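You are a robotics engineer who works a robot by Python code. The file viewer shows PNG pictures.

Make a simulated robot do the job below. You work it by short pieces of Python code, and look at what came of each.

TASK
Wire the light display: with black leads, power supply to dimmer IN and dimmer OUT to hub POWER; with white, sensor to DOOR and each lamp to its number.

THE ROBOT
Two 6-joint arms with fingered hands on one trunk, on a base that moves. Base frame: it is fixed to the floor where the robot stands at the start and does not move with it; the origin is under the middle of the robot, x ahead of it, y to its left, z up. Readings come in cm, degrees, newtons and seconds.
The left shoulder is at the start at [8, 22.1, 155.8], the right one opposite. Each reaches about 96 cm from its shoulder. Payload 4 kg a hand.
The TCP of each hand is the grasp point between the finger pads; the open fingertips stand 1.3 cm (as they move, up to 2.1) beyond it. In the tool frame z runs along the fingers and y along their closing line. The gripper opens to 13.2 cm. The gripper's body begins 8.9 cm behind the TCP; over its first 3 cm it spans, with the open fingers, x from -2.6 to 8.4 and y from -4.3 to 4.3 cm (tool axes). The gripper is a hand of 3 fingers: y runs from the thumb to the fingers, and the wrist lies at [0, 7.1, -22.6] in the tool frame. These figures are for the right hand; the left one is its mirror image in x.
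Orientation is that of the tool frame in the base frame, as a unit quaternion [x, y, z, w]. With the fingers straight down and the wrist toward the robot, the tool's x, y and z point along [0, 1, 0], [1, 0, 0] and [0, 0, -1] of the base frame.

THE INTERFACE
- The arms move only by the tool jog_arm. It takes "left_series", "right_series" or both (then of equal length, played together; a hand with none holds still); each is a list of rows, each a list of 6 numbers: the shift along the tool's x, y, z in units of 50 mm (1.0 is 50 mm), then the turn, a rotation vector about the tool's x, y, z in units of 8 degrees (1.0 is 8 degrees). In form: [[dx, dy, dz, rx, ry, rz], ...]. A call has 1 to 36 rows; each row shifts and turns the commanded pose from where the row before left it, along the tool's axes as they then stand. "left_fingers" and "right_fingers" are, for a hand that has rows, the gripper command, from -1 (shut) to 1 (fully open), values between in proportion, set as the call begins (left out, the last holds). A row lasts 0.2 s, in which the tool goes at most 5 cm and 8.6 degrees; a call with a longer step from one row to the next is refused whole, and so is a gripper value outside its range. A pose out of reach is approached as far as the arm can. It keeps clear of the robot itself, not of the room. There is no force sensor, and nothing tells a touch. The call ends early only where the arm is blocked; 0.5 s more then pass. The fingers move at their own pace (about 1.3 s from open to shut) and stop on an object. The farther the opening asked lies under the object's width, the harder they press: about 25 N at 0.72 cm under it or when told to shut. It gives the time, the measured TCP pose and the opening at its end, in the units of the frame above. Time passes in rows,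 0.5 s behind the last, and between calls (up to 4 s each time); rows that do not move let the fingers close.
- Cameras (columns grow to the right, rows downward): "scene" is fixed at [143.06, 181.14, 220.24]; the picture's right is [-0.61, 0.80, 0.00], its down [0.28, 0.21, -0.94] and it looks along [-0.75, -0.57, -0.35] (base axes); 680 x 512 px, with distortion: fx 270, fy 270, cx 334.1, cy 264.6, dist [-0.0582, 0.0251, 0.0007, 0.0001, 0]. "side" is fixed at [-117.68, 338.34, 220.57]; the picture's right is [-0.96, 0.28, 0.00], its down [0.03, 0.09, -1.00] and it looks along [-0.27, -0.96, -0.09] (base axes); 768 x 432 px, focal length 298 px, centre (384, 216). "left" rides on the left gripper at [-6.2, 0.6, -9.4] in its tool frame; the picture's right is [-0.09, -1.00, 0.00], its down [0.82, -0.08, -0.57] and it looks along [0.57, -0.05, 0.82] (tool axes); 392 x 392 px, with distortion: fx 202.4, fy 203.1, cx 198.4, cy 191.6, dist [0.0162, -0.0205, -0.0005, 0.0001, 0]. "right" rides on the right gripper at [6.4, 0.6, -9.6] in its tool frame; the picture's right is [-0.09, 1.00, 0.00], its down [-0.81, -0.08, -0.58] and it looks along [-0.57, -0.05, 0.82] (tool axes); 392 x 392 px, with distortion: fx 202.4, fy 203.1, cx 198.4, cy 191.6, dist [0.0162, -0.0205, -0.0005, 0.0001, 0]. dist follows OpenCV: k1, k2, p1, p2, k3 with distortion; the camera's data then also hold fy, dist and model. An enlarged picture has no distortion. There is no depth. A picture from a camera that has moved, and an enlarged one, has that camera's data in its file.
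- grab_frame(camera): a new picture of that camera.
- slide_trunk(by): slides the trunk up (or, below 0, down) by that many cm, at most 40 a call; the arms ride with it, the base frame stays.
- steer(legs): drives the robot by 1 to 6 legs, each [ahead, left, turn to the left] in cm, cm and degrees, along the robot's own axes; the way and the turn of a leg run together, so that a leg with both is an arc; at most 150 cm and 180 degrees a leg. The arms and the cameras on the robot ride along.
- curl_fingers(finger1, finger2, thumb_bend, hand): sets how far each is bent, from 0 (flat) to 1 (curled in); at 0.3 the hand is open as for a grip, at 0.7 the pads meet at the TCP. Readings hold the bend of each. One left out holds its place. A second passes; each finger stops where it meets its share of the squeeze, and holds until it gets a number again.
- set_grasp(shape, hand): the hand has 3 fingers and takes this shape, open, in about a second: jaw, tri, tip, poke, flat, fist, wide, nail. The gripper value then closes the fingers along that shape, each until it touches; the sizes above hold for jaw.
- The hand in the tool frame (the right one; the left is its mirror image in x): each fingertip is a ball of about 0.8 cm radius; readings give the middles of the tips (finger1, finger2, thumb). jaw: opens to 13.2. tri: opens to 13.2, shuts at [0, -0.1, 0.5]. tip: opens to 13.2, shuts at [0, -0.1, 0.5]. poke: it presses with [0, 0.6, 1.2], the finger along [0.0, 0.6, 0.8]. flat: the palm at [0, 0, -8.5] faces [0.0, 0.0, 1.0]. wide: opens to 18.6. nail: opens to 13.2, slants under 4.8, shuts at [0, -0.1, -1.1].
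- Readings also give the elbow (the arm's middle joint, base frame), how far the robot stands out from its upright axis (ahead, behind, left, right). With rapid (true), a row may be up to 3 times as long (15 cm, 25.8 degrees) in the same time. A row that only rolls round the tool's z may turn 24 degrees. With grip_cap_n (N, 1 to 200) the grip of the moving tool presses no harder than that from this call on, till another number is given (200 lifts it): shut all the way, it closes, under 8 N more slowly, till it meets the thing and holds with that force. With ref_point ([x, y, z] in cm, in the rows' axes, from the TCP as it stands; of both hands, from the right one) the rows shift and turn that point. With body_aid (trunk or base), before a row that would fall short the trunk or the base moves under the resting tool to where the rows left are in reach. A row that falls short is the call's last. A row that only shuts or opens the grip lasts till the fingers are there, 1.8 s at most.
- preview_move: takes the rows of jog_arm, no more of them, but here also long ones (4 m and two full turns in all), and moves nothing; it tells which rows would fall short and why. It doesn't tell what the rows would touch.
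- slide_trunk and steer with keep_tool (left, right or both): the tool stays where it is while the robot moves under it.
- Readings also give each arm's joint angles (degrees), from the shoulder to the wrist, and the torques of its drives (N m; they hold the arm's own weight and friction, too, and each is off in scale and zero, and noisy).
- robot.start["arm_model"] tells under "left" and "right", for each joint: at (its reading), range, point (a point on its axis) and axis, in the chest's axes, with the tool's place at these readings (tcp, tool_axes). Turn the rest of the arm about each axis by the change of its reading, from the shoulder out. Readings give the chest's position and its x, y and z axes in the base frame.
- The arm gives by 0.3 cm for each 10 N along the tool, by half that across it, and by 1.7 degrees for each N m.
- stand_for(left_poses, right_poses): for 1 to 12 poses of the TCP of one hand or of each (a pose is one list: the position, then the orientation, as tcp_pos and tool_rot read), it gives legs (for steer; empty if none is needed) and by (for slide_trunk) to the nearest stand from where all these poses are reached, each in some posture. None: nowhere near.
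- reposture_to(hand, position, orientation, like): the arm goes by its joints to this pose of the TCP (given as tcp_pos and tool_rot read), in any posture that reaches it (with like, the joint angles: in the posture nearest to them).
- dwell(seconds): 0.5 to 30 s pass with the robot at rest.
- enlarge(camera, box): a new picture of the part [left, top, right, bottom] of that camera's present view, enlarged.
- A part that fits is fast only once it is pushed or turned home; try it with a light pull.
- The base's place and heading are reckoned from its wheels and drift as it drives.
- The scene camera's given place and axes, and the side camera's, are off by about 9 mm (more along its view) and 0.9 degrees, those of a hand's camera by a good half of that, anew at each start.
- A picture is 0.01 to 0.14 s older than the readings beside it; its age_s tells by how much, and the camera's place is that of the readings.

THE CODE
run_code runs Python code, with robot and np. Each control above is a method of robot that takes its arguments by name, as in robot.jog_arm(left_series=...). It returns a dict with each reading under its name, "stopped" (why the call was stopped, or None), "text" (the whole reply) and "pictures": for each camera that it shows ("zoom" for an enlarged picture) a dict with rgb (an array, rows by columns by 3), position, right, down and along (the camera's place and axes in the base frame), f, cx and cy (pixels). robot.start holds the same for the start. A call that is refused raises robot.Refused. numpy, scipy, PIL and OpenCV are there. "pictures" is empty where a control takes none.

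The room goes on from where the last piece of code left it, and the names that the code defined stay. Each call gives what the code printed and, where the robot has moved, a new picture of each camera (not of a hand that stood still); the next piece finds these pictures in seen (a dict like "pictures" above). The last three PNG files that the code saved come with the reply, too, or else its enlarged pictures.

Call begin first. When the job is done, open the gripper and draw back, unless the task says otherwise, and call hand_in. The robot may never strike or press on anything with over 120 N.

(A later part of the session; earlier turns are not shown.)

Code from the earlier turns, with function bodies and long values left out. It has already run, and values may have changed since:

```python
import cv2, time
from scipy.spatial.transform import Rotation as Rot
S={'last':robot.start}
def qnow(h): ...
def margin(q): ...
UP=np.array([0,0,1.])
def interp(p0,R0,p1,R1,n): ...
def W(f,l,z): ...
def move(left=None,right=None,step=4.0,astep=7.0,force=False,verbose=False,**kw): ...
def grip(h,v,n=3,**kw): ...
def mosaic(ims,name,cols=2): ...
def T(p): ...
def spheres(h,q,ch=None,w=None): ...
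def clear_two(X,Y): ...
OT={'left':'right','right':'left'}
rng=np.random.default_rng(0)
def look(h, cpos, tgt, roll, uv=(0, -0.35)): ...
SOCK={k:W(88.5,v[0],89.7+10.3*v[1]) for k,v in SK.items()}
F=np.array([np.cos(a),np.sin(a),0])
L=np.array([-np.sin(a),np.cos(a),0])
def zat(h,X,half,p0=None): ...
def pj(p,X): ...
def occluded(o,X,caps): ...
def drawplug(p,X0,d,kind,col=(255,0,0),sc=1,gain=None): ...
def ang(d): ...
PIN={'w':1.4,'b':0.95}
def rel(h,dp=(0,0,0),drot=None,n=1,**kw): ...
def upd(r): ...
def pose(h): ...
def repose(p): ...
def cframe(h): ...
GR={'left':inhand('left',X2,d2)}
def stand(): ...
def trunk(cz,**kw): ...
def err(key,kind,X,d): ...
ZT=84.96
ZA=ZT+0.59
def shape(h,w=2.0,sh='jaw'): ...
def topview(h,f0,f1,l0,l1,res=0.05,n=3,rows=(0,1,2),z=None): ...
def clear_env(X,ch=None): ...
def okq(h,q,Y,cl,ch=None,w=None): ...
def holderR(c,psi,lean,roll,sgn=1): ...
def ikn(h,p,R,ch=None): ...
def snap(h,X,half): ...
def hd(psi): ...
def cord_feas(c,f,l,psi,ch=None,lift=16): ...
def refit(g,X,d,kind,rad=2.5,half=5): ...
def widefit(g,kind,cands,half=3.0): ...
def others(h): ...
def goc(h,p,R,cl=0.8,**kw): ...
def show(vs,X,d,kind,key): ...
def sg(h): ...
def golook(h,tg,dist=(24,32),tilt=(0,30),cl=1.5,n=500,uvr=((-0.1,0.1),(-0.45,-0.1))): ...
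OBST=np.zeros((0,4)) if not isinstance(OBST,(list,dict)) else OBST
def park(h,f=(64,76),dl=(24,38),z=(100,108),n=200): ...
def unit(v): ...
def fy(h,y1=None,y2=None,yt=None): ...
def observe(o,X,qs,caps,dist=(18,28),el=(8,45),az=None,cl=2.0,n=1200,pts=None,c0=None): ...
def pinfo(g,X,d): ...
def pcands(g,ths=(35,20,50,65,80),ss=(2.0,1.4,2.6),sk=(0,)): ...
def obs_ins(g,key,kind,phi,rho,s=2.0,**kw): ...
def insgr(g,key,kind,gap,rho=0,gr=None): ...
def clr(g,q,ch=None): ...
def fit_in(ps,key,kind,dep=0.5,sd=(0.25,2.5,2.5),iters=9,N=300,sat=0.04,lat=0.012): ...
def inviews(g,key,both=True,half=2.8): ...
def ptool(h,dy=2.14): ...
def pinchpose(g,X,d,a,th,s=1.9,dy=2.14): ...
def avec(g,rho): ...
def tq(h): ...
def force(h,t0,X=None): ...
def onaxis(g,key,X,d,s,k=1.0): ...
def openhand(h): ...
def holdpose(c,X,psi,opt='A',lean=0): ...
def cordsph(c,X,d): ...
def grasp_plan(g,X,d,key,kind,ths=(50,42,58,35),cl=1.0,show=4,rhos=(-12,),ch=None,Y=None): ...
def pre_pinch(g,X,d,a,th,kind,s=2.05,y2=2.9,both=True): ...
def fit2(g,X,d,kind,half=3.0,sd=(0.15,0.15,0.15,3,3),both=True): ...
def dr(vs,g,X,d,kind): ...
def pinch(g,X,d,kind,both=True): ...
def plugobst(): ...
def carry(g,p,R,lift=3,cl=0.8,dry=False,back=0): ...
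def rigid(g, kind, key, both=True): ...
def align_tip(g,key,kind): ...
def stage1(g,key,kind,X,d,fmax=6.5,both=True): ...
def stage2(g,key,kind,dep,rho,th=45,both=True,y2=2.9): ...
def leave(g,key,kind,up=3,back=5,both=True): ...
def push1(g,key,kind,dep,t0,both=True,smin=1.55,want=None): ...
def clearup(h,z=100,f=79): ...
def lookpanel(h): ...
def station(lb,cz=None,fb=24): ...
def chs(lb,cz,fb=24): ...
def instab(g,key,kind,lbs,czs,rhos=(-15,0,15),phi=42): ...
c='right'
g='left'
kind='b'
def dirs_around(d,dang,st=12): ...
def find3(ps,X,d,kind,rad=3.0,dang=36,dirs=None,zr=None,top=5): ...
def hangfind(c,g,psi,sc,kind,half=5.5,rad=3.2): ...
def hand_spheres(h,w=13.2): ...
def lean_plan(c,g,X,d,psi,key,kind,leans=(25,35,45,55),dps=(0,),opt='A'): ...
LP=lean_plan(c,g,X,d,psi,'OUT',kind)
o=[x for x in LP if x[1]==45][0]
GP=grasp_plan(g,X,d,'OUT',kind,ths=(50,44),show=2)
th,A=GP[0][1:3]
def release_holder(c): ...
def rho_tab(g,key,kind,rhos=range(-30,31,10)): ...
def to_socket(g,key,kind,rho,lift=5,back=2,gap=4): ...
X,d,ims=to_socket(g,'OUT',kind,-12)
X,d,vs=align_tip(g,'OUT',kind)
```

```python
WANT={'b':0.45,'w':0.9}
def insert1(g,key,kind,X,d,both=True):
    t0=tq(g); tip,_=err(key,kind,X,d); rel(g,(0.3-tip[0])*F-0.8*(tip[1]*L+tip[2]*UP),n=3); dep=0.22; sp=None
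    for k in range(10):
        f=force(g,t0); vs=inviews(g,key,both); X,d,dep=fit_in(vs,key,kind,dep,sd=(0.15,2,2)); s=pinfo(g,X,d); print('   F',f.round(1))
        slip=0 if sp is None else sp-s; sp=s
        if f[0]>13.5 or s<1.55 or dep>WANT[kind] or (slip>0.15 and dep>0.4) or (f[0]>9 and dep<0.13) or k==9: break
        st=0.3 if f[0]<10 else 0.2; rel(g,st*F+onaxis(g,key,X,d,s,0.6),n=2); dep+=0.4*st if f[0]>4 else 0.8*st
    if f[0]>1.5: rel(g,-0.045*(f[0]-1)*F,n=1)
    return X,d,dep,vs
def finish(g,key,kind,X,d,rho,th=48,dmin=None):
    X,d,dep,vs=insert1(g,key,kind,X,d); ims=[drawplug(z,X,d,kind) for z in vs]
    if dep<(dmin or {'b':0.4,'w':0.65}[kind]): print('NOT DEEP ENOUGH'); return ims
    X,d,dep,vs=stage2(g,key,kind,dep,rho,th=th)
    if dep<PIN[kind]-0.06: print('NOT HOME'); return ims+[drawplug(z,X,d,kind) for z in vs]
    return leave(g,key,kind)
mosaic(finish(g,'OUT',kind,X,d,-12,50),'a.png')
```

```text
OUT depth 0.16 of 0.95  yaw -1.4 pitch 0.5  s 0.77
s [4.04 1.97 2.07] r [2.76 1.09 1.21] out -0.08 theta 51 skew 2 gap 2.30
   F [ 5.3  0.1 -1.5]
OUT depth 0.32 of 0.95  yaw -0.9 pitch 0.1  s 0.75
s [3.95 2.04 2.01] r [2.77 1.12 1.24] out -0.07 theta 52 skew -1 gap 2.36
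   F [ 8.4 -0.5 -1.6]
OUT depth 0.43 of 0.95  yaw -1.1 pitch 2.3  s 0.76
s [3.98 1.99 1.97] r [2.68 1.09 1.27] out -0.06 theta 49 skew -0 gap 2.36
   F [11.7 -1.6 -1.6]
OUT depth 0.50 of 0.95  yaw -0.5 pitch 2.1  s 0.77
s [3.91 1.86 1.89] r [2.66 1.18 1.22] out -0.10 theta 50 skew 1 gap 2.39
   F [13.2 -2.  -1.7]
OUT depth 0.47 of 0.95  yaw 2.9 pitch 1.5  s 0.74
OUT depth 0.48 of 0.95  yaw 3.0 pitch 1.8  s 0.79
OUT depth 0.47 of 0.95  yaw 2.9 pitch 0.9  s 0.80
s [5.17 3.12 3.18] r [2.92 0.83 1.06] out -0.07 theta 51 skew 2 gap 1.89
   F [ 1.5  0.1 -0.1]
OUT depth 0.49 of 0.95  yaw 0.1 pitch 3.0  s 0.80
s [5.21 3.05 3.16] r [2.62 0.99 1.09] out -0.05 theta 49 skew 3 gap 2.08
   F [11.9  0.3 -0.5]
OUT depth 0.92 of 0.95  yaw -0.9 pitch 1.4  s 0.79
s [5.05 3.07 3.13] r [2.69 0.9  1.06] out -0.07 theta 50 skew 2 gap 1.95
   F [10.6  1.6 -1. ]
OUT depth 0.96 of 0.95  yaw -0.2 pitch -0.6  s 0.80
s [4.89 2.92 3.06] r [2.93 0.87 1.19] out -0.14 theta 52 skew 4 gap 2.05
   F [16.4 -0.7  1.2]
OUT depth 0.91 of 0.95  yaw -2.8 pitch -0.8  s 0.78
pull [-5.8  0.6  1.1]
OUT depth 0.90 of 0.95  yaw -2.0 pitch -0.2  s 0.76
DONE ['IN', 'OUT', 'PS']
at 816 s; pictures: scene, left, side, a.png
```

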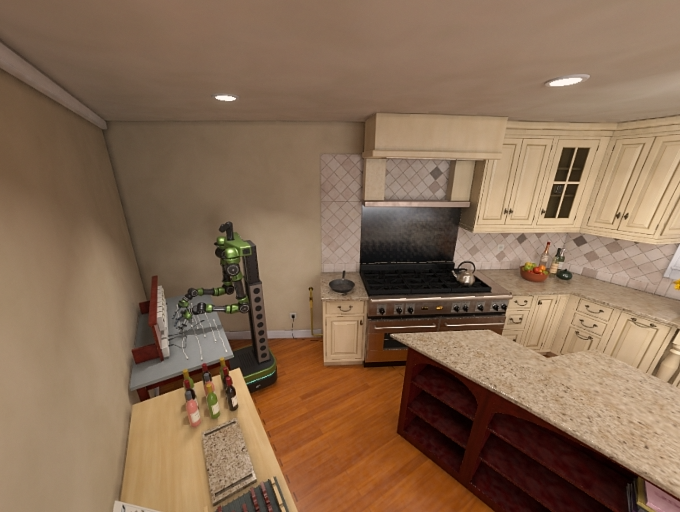

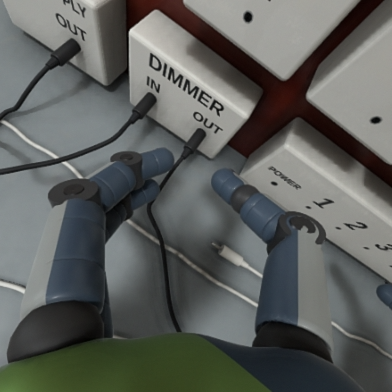

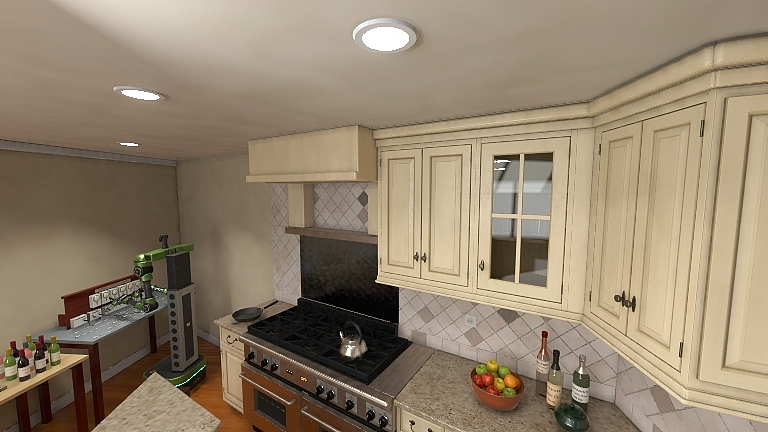

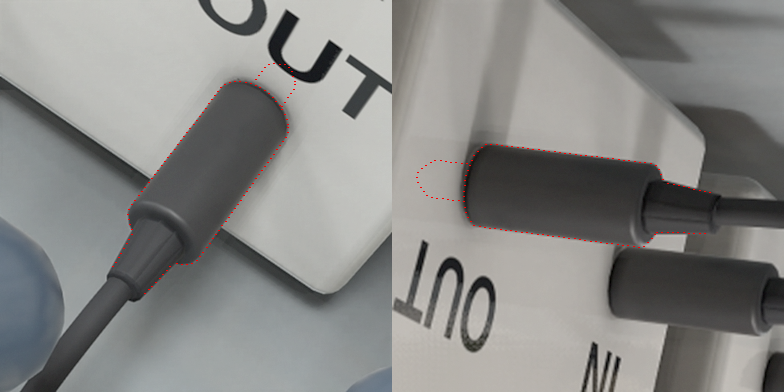

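```python
def stage2(g,key,kind,dep,rho,th=45,both=True,y2=2.9,pull=True):
    fy(g,1.75,y2,1.75); vs=inviews(g,key,both); X,d,dep=fit_in(vs,key,kind,dep,sd=(0.12,3,3))
    p,R=pinchpose(g,X,unit(d+0.3*F),avec(g,rho),th,3.1,1.75); far=np.linalg.norm(p-pose(g)[0])>3
    move(**{g:([(p-2*R[:,2],R)] if far else [])+[(p,R)]},step=1.2,astep=4)
    vs=inviews(g,key,both); X,d,dep=fit_in(vs,key,kind,dep,sd=(0.08,2,2)); p,R=pinchpose(g,X,unit(d+0.3*F),avec(g,rho),th,3.1,1.75)
    if np.linalg.norm(p-pose(g)[0])>0.1: move(**{g:[(p,R)]},step=1,astep=4)
    t0=tq(g); fy(g,1.15,None,1.2); fy(g,0.62,None,0.68); f=force(g,t0)
    for k in range(8):
        vs=inviews(g,key,both); X,d,dep=fit_in(vs,key,kind,dep,sd=(0.14,2,2)); s=pinfo(g,X,d); print('   F',f.round(1))
        if (dep>PIN[kind]-0.035 and f[0]>11) or f[0]>24 or s<2.6 or k==7: break
        rel(g,0.42*F+onaxis(g,key,X,d,s,0.6),n=2); f=force(g,t0); dep=min(dep+0.15,PIN[kind])
    if pull:
        fp=f[0]; mv=0
        for k in range(3):
            if f[0]<-1.2: break
            st=0.042*(f[0]+2.5); mv+=st; rel(g,-st*F,n=2); f=force(g,t0)
        X,d,dp=fit_in(inviews(g,key,both),key,kind,dep,sd=(0.1,2,2)); print('pull',f.round(1))
        rel(g,min(mv,0.05*(13-f[0]))*F,n=2); f=force(g,t0); print('   F',f.round(1))
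    rel(g,-0.04*max(f[0]-3,0)*F,n=1)
    fy(g,1.9,None,1.9); vs=inviews(g,key,both); X,d,dep=fit_in(vs,key,kind,dep,sd=(0.1,2,2)); return X,d,dep,vs
X,d,dep,vs=stage2(g,'OUT',kind,0.9,-12,th=50,pull=False)
ims=leave(g,'OUT',kind)
clearup(g,102,76); openhand(g); clearup('right',104,76)
observe('left',W(65,-22,ZT+1),[],[],dist=(26,32),el=(40,65),az=(60,130))
golook('right',W(66,-24,ZT),dist=(24,30),tilt=(10,35))
mosaic([topview('right',50,90,-45,0,0.07)]+ims,'a.png',3)
```

```text
OUT depth 0.91 of 0.95  yaw -2.0 pitch -0.1  s 0.76
OUT depth 0.91 of 0.95  yaw -1.9 pitch -0.1  s 0.79
OUT depth 0.93 of 0.95  yaw -0.0 pitch -1.1  s 0.79
s [5.12 3.11 3.27] r [2.92 0.82 1.12] out 0.01 theta 51 skew 5 gap 1.95
   F [ 3.3 -1.6 -0.2]
OUT depth 0.95 of 0.95  yaw -1.5 pitch -0.0  s 0.81
s [5.08 3.03 3.16] r [2.62 0.77 1.04] out 0.04 theta 50 skew 4 gap 1.81
   F [7.6 1.2 0.2]
OUT depth 0.96 of 0.95  yaw -0.1 pitch -0.4  s 0.82
s [4.86 2.89 3.04] r [2.82 0.86 1.21] out 0.05 theta 51 skew 4 gap 2.07
   F [16.6 -3.5 -0.8]
OUT depth 0.96 of 0.95  yaw 0.1 pitch 0.2  s 0.80
OUT depth 0.95 of 0.95  yaw 0.0 pitch 0.2  s 0.79
DONE ['IN', 'OUT', 'PS']
at 835 s; pictures: scene, right, left, side, a.png
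```

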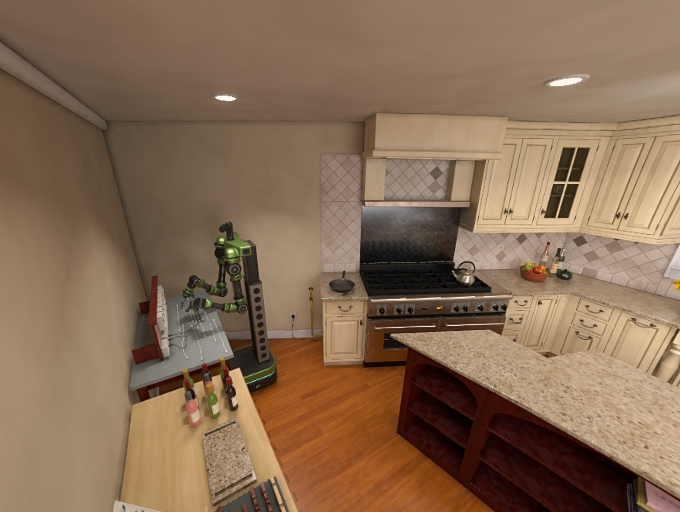

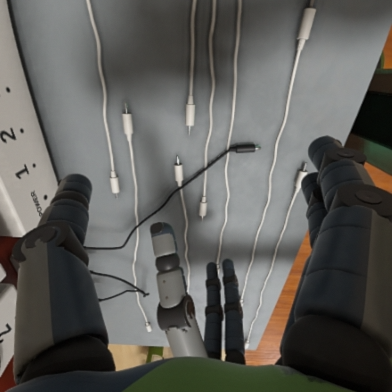

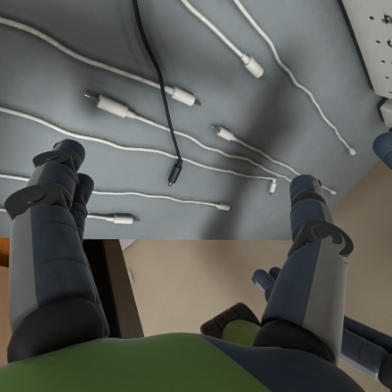

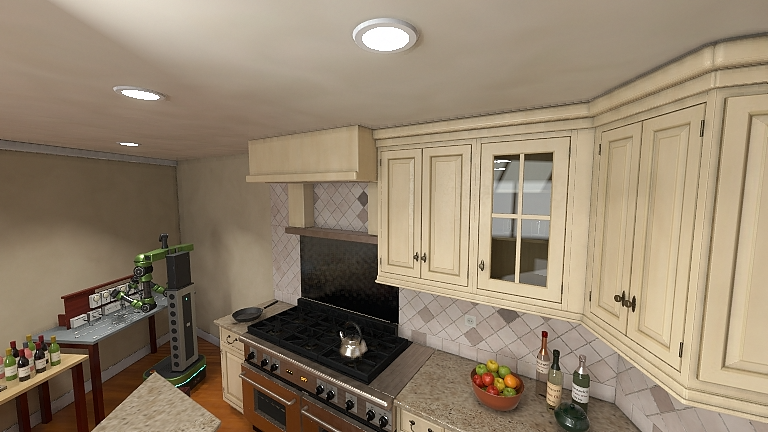

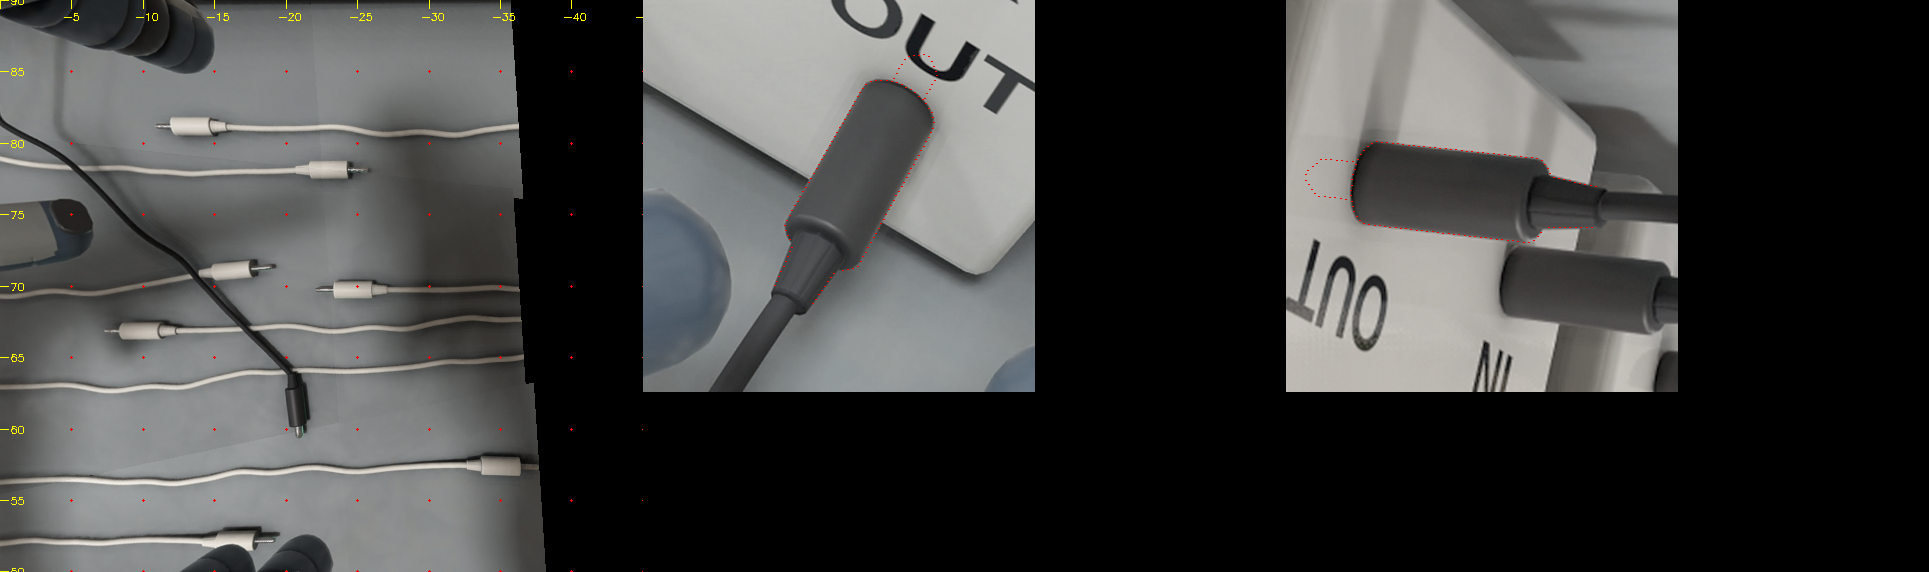

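```python
def trace(ps,X,d,kind,n=16,st=0.8,beam=25):
    # follow the cord from the boot, in both pictures
    sgn=1 if kind=='w' else -1; ims=[cv2.GaussianBlur(np.log(np.asarray(p['rgb']).astype(np.float32).mean(2)+25),(0,0),0.8) for p in ps]; B=[(0,[X-3.6*d],-d)]
    for k in range(n):
        C=[]
        for sc,pts,e in B:
            D=np.array(dirs_around(e,60 if k==0 else 36,9)); Q=pts[-1]+st*D; ok=Q[:,2]>ZT+0.15; D,Q=D[ok],Q[ok]
            if not len(D): continue
            s=np.zeros(len(D))
            for p,im in zip(ps,ims):
                M=pts[-1]+D[:,None]*np.array([0.35,0.7,1.0])[:,None]*st; nn=np.cross(D,pts[-1]-p['position']); nn/=np.linalg.norm(nn,axis=1,keepdims=True)+1e-9
                def I(o): uv=pj(p,M+o*nn[:,None]).astype(np.float32); return cv2.remap(im,uv[...,0],uv[...,1],cv2.INTER_LINEAR,borderMode=cv2.BORDER_REPLICATE)
                v=np.minimum(sgn*(I(0.1)-I(0.3)),0.25)+np.minimum(sgn*(I(-0.1)-I(-0.3)),0.25); s+=np.maximum(v,-0.05).mean(1)
            s-=0.25*np.arccos(np.clip(D@e,-1,1))**2*(0.3 if k==0 else 1)+0.004*(Q[:,2]-ZT)
            C+=[(sc+s[i],pts+[Q[i]],D[i]) for i in np.argsort(-s)[:6]]
        B=sorted(C,key=lambda x:-x[0])[:beam]
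    return np.array(B[0][1])
def drawcord(z,im,C):
    for u in pj(z,C): cv2.circle(im,(int(u[0]),int(u[1])),1,(0,255,255),-1)
    return im
def survey(f,l,psi,kind,n=13,hs=('left','right'),half=8.5):
    X=W(f,l,ZA+0.1); d=hd(psi); vs=[snap(h,X-1.3*d,3.6) for h in hs]
    for z in vs: repose(z)
    dirs=[np.cos(np.radians(p_))*hd(psi+a_)+np.sin(np.radians(p_))*UP for a_ in (-12,0,12) for p_ in (0,-15)]
    X,d,s=find3(vs,X,d,kind,rad=1.3,dirs=dirs,zr=(-0.2,0.9),top=3); print('h at 2.0: %.2f'%(T(X-2*d)[2]-ZT))
    ws=[repose(zat(h,X-7*d,half)) for h in hs]; C=trace(ws,X,d,kind,n)
    for k in range(4,len(C)-1,2): print(' s %.1f'%(3.6+0.8*k),(T(C[k])-[0,0,ZT]).round(2),'psi %.0f'%ang(unit(C[k-1]-C[k+1]))[0])
    return X,d,C,[drawcord(z,drawplug(z,X,d,kind),C) for z in ws]
X,d,C,ims=survey(60.4,-20.8,184,'b')
mosaic(ims,'a.png')
```

```text
find3 [1.3, 1.18, 1.06] fit [ 60.3  -20.83  85.56] [-173.25   -0.89] 0.67 vs pred [-0.1  -0.03 -0.09]
h at 2.0: 0.63
 s 6.8 [ 66.06 -18.21   0.21] psi -136
 s 8.4 [ 67.1  -17.02   0.47] psi -133
 s 10.0 [ 68.23 -15.9    0.51] psi -135
 s 11.6 [ 69.39 -14.85   0.88] psi -140
 s 13.2 [ 70.64 -13.88   1.03] psi -140
at 835 s; pictures: a.png
```

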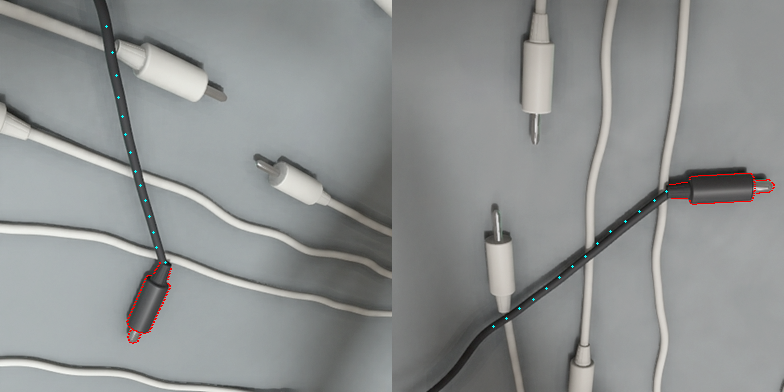

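```python
ws=[repose(zat(h,W(69,-14,ZT+1),9.5)) for h in ('left','right')]; C=trace(ws,X,d,'b',19)
for k in range(11,19): print(' s %.1f'%(3.6+0.8*k),(T(C[k])-[0,0,ZT]).round(2),'psi %.0f'%ang(unit(C[k-1]-C[k+1]))[0])
print(cord_feas('right',72.5,-11.5,-130,lift=15))
mosaic([drawcord(z,drawplug(z,X,d,'b'),C) for z in ws],'a.png')
```

```text
s 12.4 [ 70.05 -14.36   0.74] psi -140
 s 13.2 [ 70.68 -13.87   0.82] psi -138
 s 14.0 [ 71.23 -13.29   0.9 ] psi -133
 s 14.8 [ 71.77 -12.72   0.97] psi -131
 s 15.6 [ 72.28 -12.09   0.94] psi -127
 s 16.4 [ 72.73 -11.44   1.01] psi -124
 s 17.2 [ 73.18 -10.78   1.09] psi -124
 s 18.0 [ 73.63 -10.12   1.16] psi -129
{'A': ([7, -1, -8], [-32, 26, 71, 40, -107, 80]), 'B': ([20, 11, 3], [-47, 21, 78, -40, -95, -99])}
at 835 s; pictures: a.png
```

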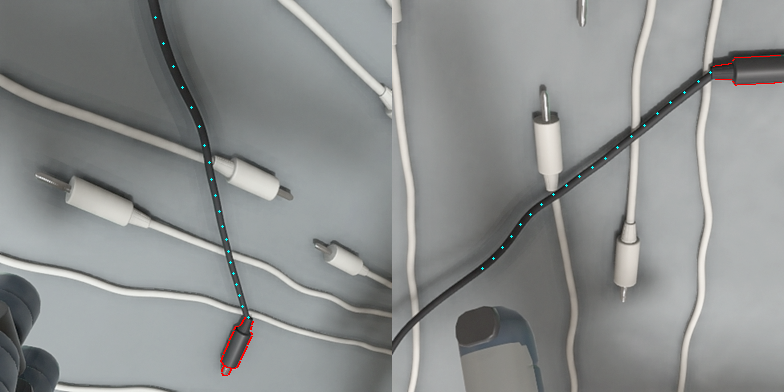

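```python
def present_plan(c,g,psi,sc,key,kind,Hs,opt='A',n=70,dpsi=(-30,30),lean=(5,40),roll=(-25,25),tether=None,start=None,show=3):
    out=[]; P,R=start or pose(c); q0=ikn(c,P,R)
    for k in range(n):
        H=Hs(); 
        if tether and np.linalg.norm(H-tether[0])>tether[1]: continue
        ps=psi+rng.uniform(*dpsi); ln=rng.uniform(*lean); ro=rng.uniform(*roll); R1=holderR(c,ps,ln,ro,1 if opt=='A' else -1); p=H-R1@np.array([0,0,-1.12]); q=ikn(c,p,R1)
        if q is None or margin(q)<6 or q[4]>-15 or np.abs(q-q0).max()>100: continue
        Xs=spheres(c,q,None,0.2)
        if clear_env(Xs)<2 or (len(OBST) and clear_two(Xs,np.array(OBST))<2): continue
        X=H+1.5*hd(ps)-(sc-0.6)*UP; o=grasp_plan(g,X,-UP,key,kind,show=0,Y=np.vstack([Xs]+[np.atleast_2d(x) for x in OBST]),ths=(50,))
        if o: out.append((o[0][0]+0.15*min(margin(q),20)-0.06*abs(ro)-0.03*abs(ps-psi)-0.15*np.linalg.norm((H-P)[:2]),H,ps,ln,ro,p,R1,q,o[0]))
    out.sort(key=lambda x:-x[0])
    for x in out[:show]: print('H',T(x[1]).round(1),'psi %.0f lean %.0f roll %.0f'%x[2:5],x[7].round(0),'| a',ang(x[8][2])[0].round(0),x[8][3].round(0),'two %.1f'%x[8][4])
    return out
c='right'; g='left'; kind='b'; key='HP'; sc=16.4; psi=-125; Xc=W(72.73,-11.44,ZT+1.35)
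trunk(147); shape(c,1.6,'nail')
pg,Rg=holdpose(c,Xc,psi); print(ikn(c,pg,Rg))
PP=present_plan(c,g,psi,sc,key,kind,lambda:W(rng.uniform(74,78),rng.uniform(-12,-6),ZT+16.3),tether=(SOCK['OUT']-3.6*F,16.3),start=(pg,Rg),n=200,dpsi=(-50,20))
mosaic([cframe('left')['rgb'][:8,:8]],'a.png',1)
```

```text
[-32.34  29.3   52.97  36.72 -98.65  66.86]
code31:7: RuntimeWarning: invalid value encountered in divide
  d=d/np.linalg.norm(d); l=np.cross(UP,d); l/=np.linalg.norm(l); return np.stack([d,l,np.cross(d,l)],1)
at 840 s; pictures: scene, right, left, side, a.png
```

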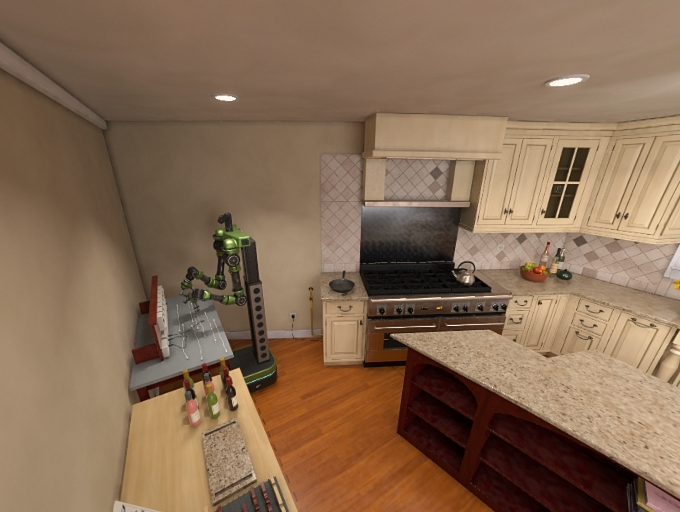

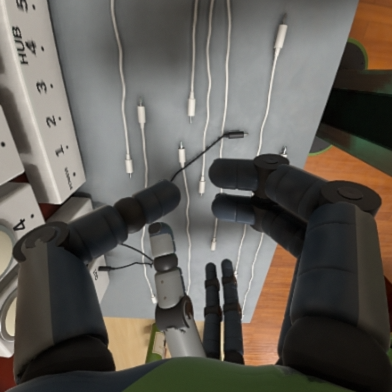

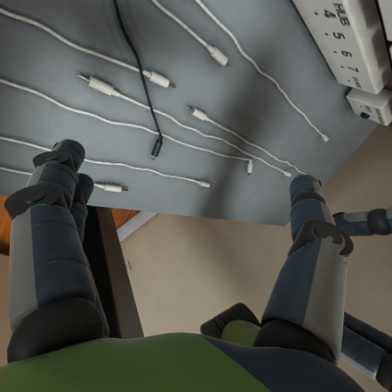

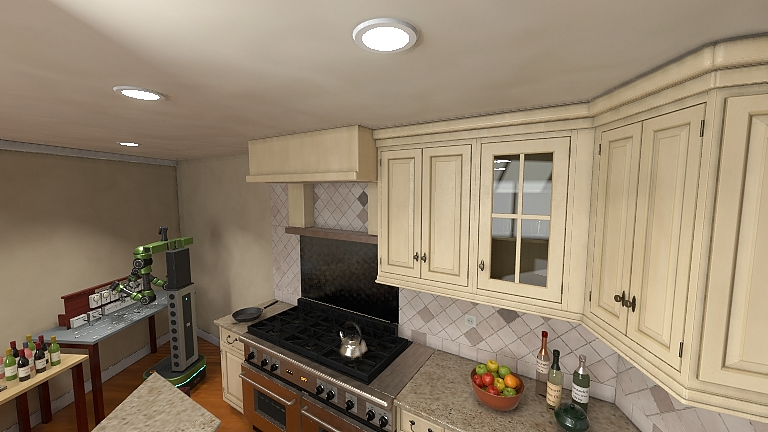

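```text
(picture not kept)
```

```python
def basis(d):
    d=d/np.linalg.norm(d); l=np.cross(UP,d); n=np.linalg.norm(l); l=l/n if n>1e-6 else L.copy(); return np.stack([d,l,np.cross(d,l)],1)
PP=present_plan(c,g,psi,sc,key,kind,lambda:W(rng.uniform(74,78),rng.uniform(-12,-6),ZT+16.3),tether=(SOCK['OUT']-3.6*F,16.3),start=(pg,Rg),n=300,dpsi=(-50,20),lean=(-15,30),roll=(-30,30))
mosaic([cframe('left')['rgb'][:8,:8]],'a.png',1)
```

```text
H [ 75.4  -7.6 101.3] psi -171 lean 13 roll -0 [-32.  34.  69.  42. -95. 124.] | a 0.0 [-22.  -9. 103. -36. -90. -29.] two 3.8
H [ 75.4  -6.1 101.3] psi -151 lean -4 roll 0 [-35.  30.  78.  40. -97. 103.] | a 0.0 [-20.  -9. 103. -36. -89. -30.] two 3.7
H [ 77.6  -7.2 101.3] psi -148 lean 4 roll 1 [ -33.   38.   64.   40. -102.  100.] | a 0.0 [-20.  -6. 100. -36. -90. -30.] two 3.8
at 840 s; pictures: a.png
```

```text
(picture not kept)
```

```python
def observe(o,X,qs,caps,dist=(18,28),el=(8,45),az=None,cl=2.0,n=1200,pts=None,qref=None):
    g=OT[o]; Y=np.vstack([others(o)]+[spheres(g,q) for q in qs]); q0=qnow(o) if qref is None else qref; out=[]; az=az or sorted((sg(o)*50,sg(o)*130)); pts=np.array([X]) if pts is None else pts
    for k in range(n):
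        e=np.radians(rng.uniform(*el)); D=rng.uniform(*dist); cp=X+D*(np.cos(e)*hd(rng.uniform(*az))+np.sin(e)*UP)
        p,R=look(o,cp,X,rng.uniform(-180,180),(rng.uniform(-0.2,0.2),rng.uniform(-0.5,-0.1))); q=ikn(o,p,R)
        if q is None or margin(q)<5 or q[4]>-15 or not okq(o,q,Y,cl,None,13.2): continue
        if T(p)[2]<ZT+5: continue
        oc=occluded(cp,pts,list(caps)).mean() if len(caps) else 0
        out.append((oc*40+D*0.5+np.abs(q-q0).max()*0.08,p,R,oc))
    for _,p,R,oc in sorted(out,key=lambda x:x[0])[:6]:
        try: return goc(o,p,R,1.0)
        except RuntimeError as e: print(e)
    raise RuntimeError('no view')
def lift_to(c,pl,first=2.5):
    P,R=pose(c); p1,R1=pl[5],pl[6]; mid=interp(P,R,p1,R1,2)[0]
    wp=[(P+first*UP,R),(P+(p1-P)*[0.35,0.35,0.6],mid[1]),(p1,R1)]
    move(**{c:wp},step=1.3,astep=4); upd(robot.dwell(seconds=3))
pl=PP[1]; Xp=pl[1]+1.5*hd(pl[2])-(sc-0.6)*UP
observe(g,Xp+2*UP,[ikn(c,pg,Rg),ikn(c,pg+5*UP,Rg),pl[7]],[],dist=(20,26),el=(25,45),az=(110,170),qref=pl[8][3])
goc(c,pg+4*UP,Rg,0.5); move(**{c:[(pg+1.5*UP,Rg),(pg,Rg)]},step=1.2); ims=[zat(c,Xc,3.5)]
grip(c,-0.985,n=5,grip_cap_n=8); rel(c,2*UP,n=3); ims.append(zat(c,Xc+1.5*UP,5))
lift_to(c,pl,1.0)
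X,d,vs=hangfind(c,g,pl[2],sc,kind)
GP=grasp_plan(g,X,d,key,kind,ths=(50,44),show=2)
mosaic(ims+[drawplug(z,X,d,kind) for z in vs],'a.png')
```

```text
find3 [1.4, 1.34, 1.24] fit [70.84 -4.89 86.51] [143.01 -88.6 ] 0.77 vs pred [-2.48  2.27  0.55]
th 50 a [-7. -1.] q [-16. -16. 111. -35. -85. -41.] two 4.7 env 2.1 dq 129
th 50 a [ 3. -1.] q [-20. -13. 109. -36. -93. -30.] two 4.3 env 2.1 dq 118
at 872 s; pictures: scene, right, left, side, a.png
```

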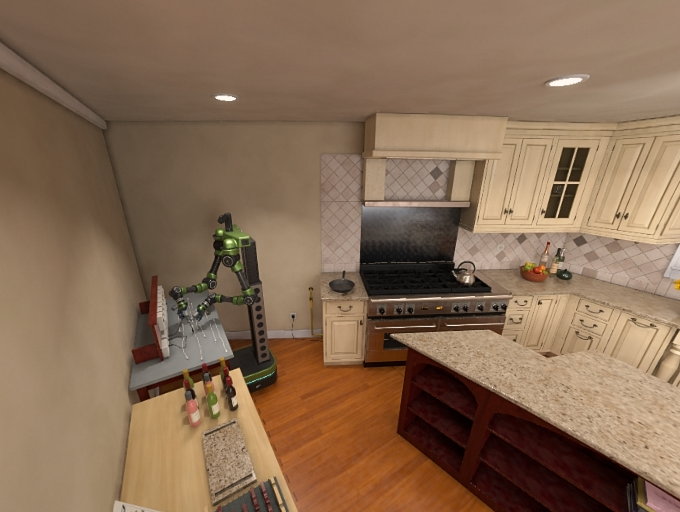

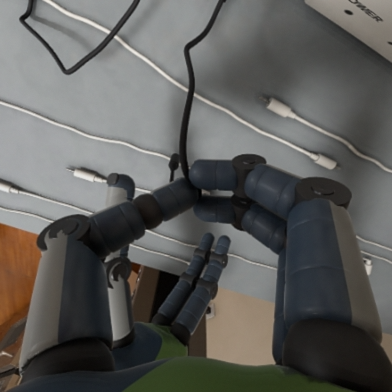

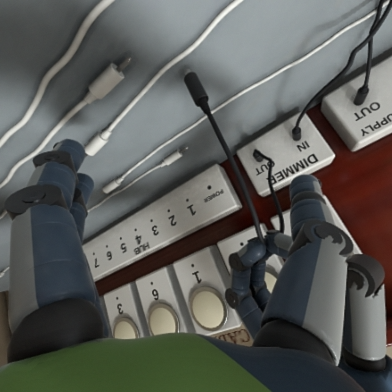

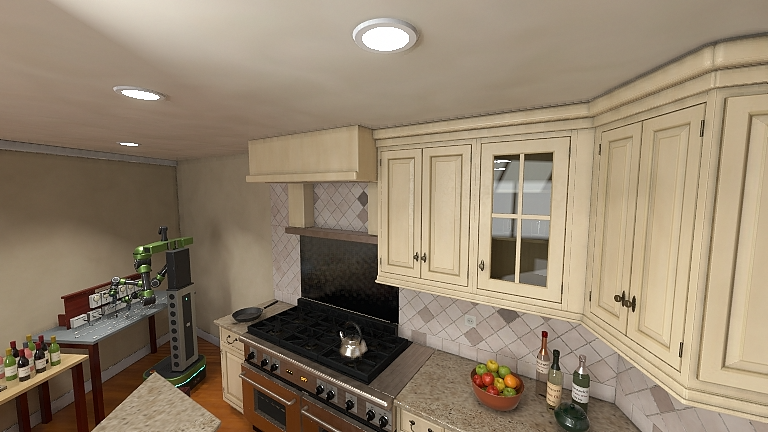

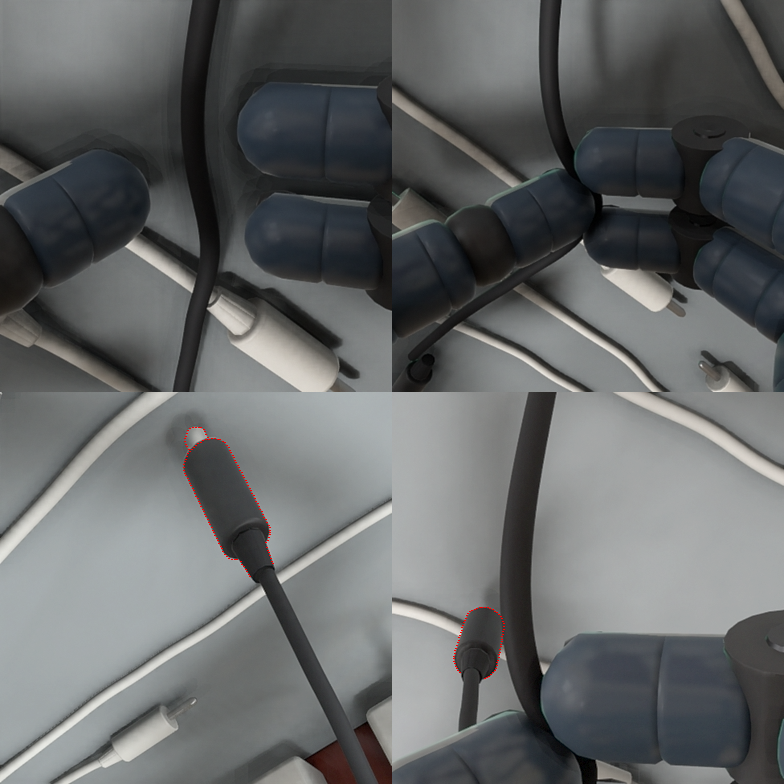

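```python
def take(g,X,d,key,kind,GP,both=True):
    th,A=GP[0][1:3]
    X,d,vs=pre_pinch(g,X,d,A,th,kind)
    for k in range(3):
        X,d,vs=fit2(g,X,d,kind); p,R=pinchpose(g,X,d,A,th,2.05); P0,R0=pose(g); e=np.linalg.norm(p-P0); an=np.degrees(np.linalg.norm(Rot.from_matrix(R@R0.T).as_rotvec())); print('off %.2f ang %.0f'%(e,an))
        if e<0.16 and an<7: break
        if k==2 or e>1.2: raise RuntimeError('plug not centred')
        move(**{g:[(p,R)]},step=1.0)
    X,d,vs=pinch(g,X,d,kind); ft=np.array(S['last'][g+'_fingertips']); gap=np.linalg.norm(ft[0]-ft[2]); ims=dr(vs,g,X,d,kind)
    if gap<2.15: mosaic(ims,'a.png'); raise RuntimeError('empty pinch?')
    return X,d,ims
X,d,ims=take(g,X,d,key,kind,GP)
ims+=release_holder(c)
rel(g,2*UP,n=2); trunk(139,keep_tool='both'); print(stand())
RT=rho_tab(g,key,kind,(-20,-10,0,10,20))
mosaic(ims,'a.png')
```

```text
stereo det [0.77, 0.57] miss [0.01 0.01] fit [70.94 -4.99 86.42] [158.85 -88.23] 0.75 vs pred [ 0.09 -0.09 -0.09]
fit [71.07 -5.   86.41] [ 52.5  -89.46] 0.62 moved [ 0.13 -0.01 -0.01]
off 0.18 ang 2
fit [71.06 -4.99 86.37] [ 63.12 -89.47] 0.62 moved [-0.01  0.01 -0.04]
off 0.07 ang 0
[-1.24  1.08  0.6   1.27  3.03  0.58 -0.02 -0.99  0.42]
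fit [71.23 -4.89 86.41] [ 99.92 -83.53] 0.65 moved [0.17 0.1  0.04]
s [4.34 2.15 1.99] r [2.56 1.16 1.26] out 0.15 theta 48 skew -4 gap 2.41
(array([ 24.31, -22.16, 139.14]), np.float64(-0.7611670659690325))
-20 [-23.  -1.  99.  -6. -34. 122.] m 41 q5 -33 spread 9 plugs 5.7 body 4.7
-10 [-19.  -2. 101.   7. -31. 119.] m 40 q5 -29 spread 10 plugs 5.6 body 4.7
0 [-16.  -3. 101.  22. -28. 113.] m 39 q5 -27 spread 12 plugs 5.5 body 4.7
10 [-13.  -4. 101.  39. -26. 105.] m 39 q5 -25 spread 13 plugs 5.4 body 5.0
20 [ -9.  -5. 100.  58. -25.  95.] m 40 q5 -24 spread 14 plugs 5.3 body 5.3
at 889 s; pictures: scene, right, left, side, a.png
```

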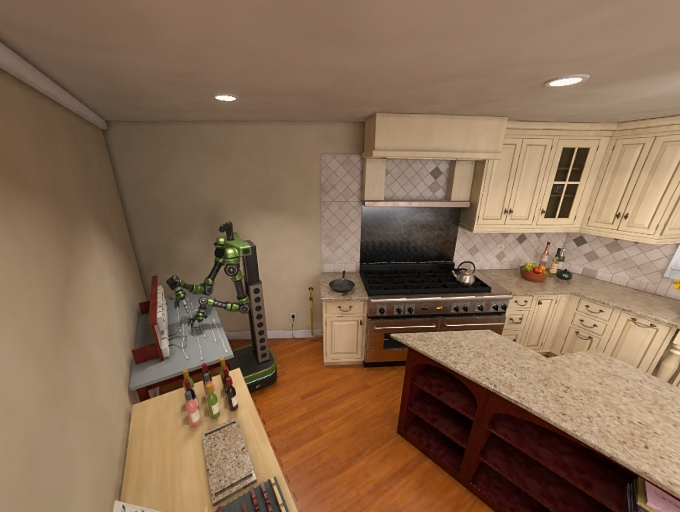

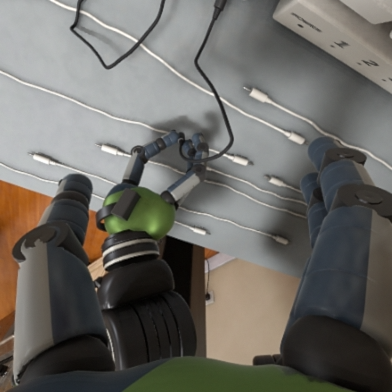

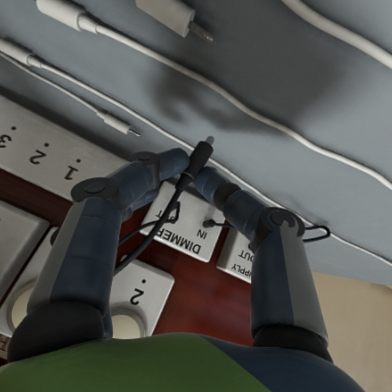

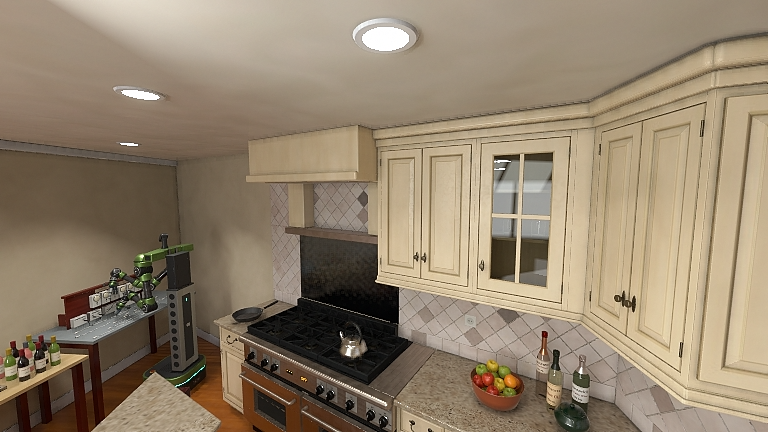

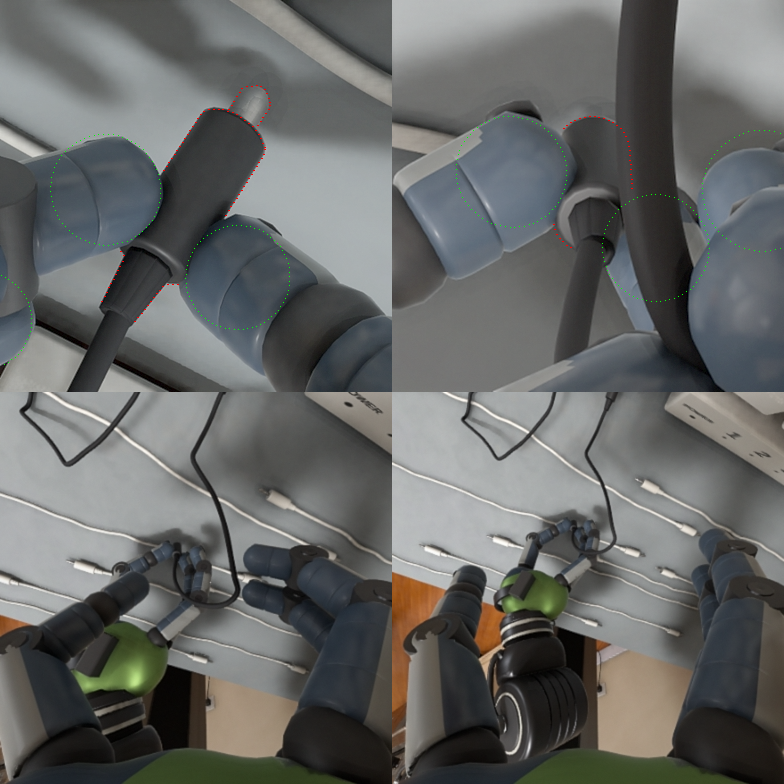

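```python
X,d,ims=to_socket(g,key,kind,-5,lift=3,back=3)
X,d,vs=align_tip(g,key,kind)
mosaic(show(vs,X,d,kind,key),'a.png')
```

```text
obs 136 [array([ 81., -43.,  93.]), array([ 80., -38.,  95.])]
held [-1.6  -0.75  2.16] [-0.51 -0.44  0.74] 0.69 [np.float64(0.69), np.float64(0.69), np.float64(0.69)] [-4.3   1.   -2.36 -2.14  1.15 -0.03 -2.06 -1.22  0.34]
s [4.3  2.14 2.06] r [2.56 1.15 1.26] out 0.15 theta 48 skew -2 gap 2.40
tip [-2.48  0.02 -0.1 ] ang [ 0.3 -0.9] s 0.66 lm [5, 6] slip [ 0.   -0.01  0.  ] t 903.8
tip [-0.97  0.1   0.  ] ang [0.2 0. ] s 0.65 lm [6, 8] slip [ 0.  0. -0.] t 905.2
tip [-0.44 -0.04  0.01] ang [-0.2  0.2] s 0.64 lm [6, 7] slip [0.01 0.   0.01] t 905.9
tip [-0.28 -0.    0.01] ang [-0.3  0.3] s 0.65 lm [6, 7] slip [-0.01  0.   -0.01] t 906.4
s [4.3  2.14 2.06] r [2.56 1.16 1.26] out 0.15 theta 48 skew -2 gap 2.40
at 906 s; pictures: scene, right, left, side, a.png
```

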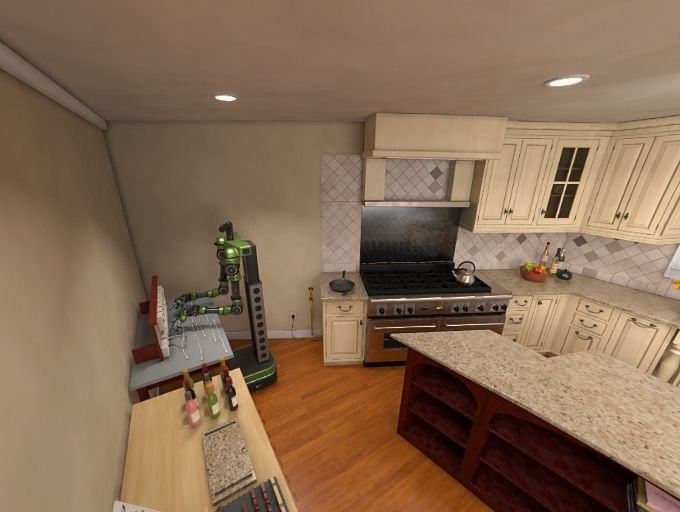

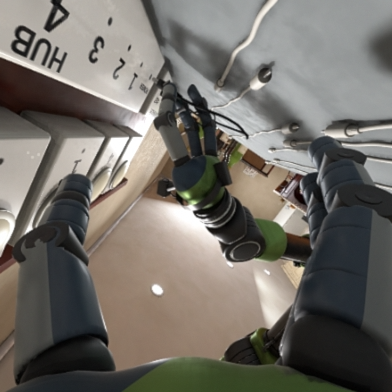

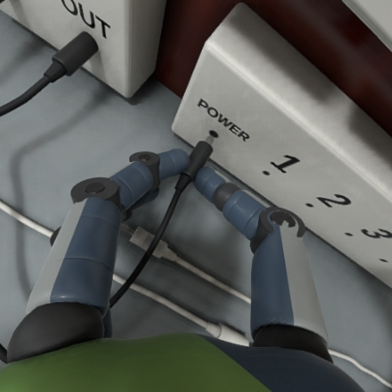

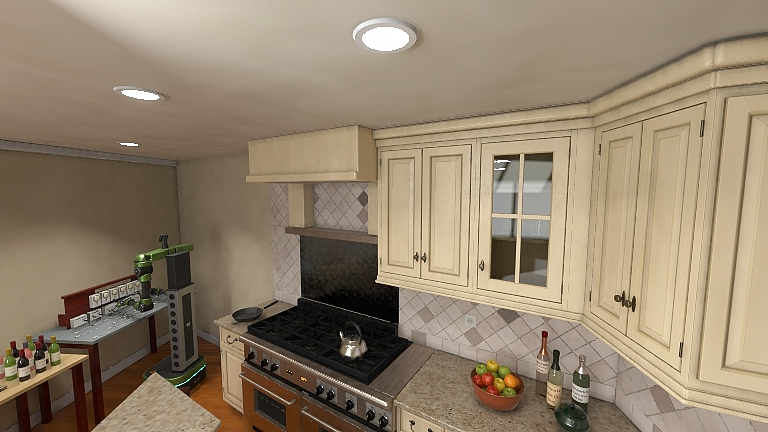

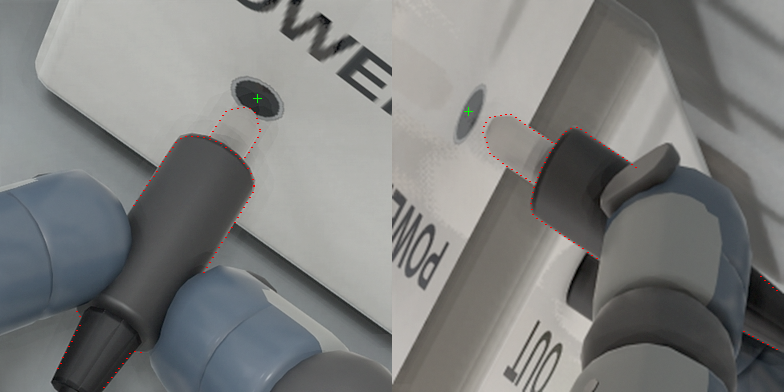

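```python
import io,contextlib
def quiet(f,*a,**k):
    b=io.StringIO()
    try:
        with contextlib.redirect_stdout(b): r=f(*a,**k)
    finally:
        t=[l for l in b.getvalue().split('\n') if l and not l.startswith('s [')]; o=[]
        for l in t:
            if ' depth ' in l: w=l.split(); o.append('%s(%s,%s)'%(w[2],w[6],w[8]))
            else: o.append(' '.join(l.split()))
        print(' '.join(o))
    return r
mosaic(quiet(finish,g,key,kind,X,d,-5,50),'a.png')
```

```text
0.19(-1.0,-0.6) F [0.6 0.5 1.4] 0.32(-0.9,0.1) F [ 6.7 -0.5 -0.8] 0.45(-1.4,0.3) F [10.2 -0.9 -1.2] 0.46(1.5,0.2) 0.46(1.3,-0.2) 0.46(-0.0,1.5) F [ 4.2 -0.9 -1. ] 0.47(2.8,-1.5) F [ 9.2 -1.1 -1.9] 0.95(-1.1,1.8) F [13.9 0.2 -1.7] 0.93(-1.8,3.1) pull [-1.7 -0.4 -1.2] F [13.2 -2.9 -2.6] 0.91(3.4,2.0) 0.90(3.3,2.0) DONE ['HP', 'IN', 'OUT', 'PS']
at 922 s; pictures: scene, left, side, a.png
```

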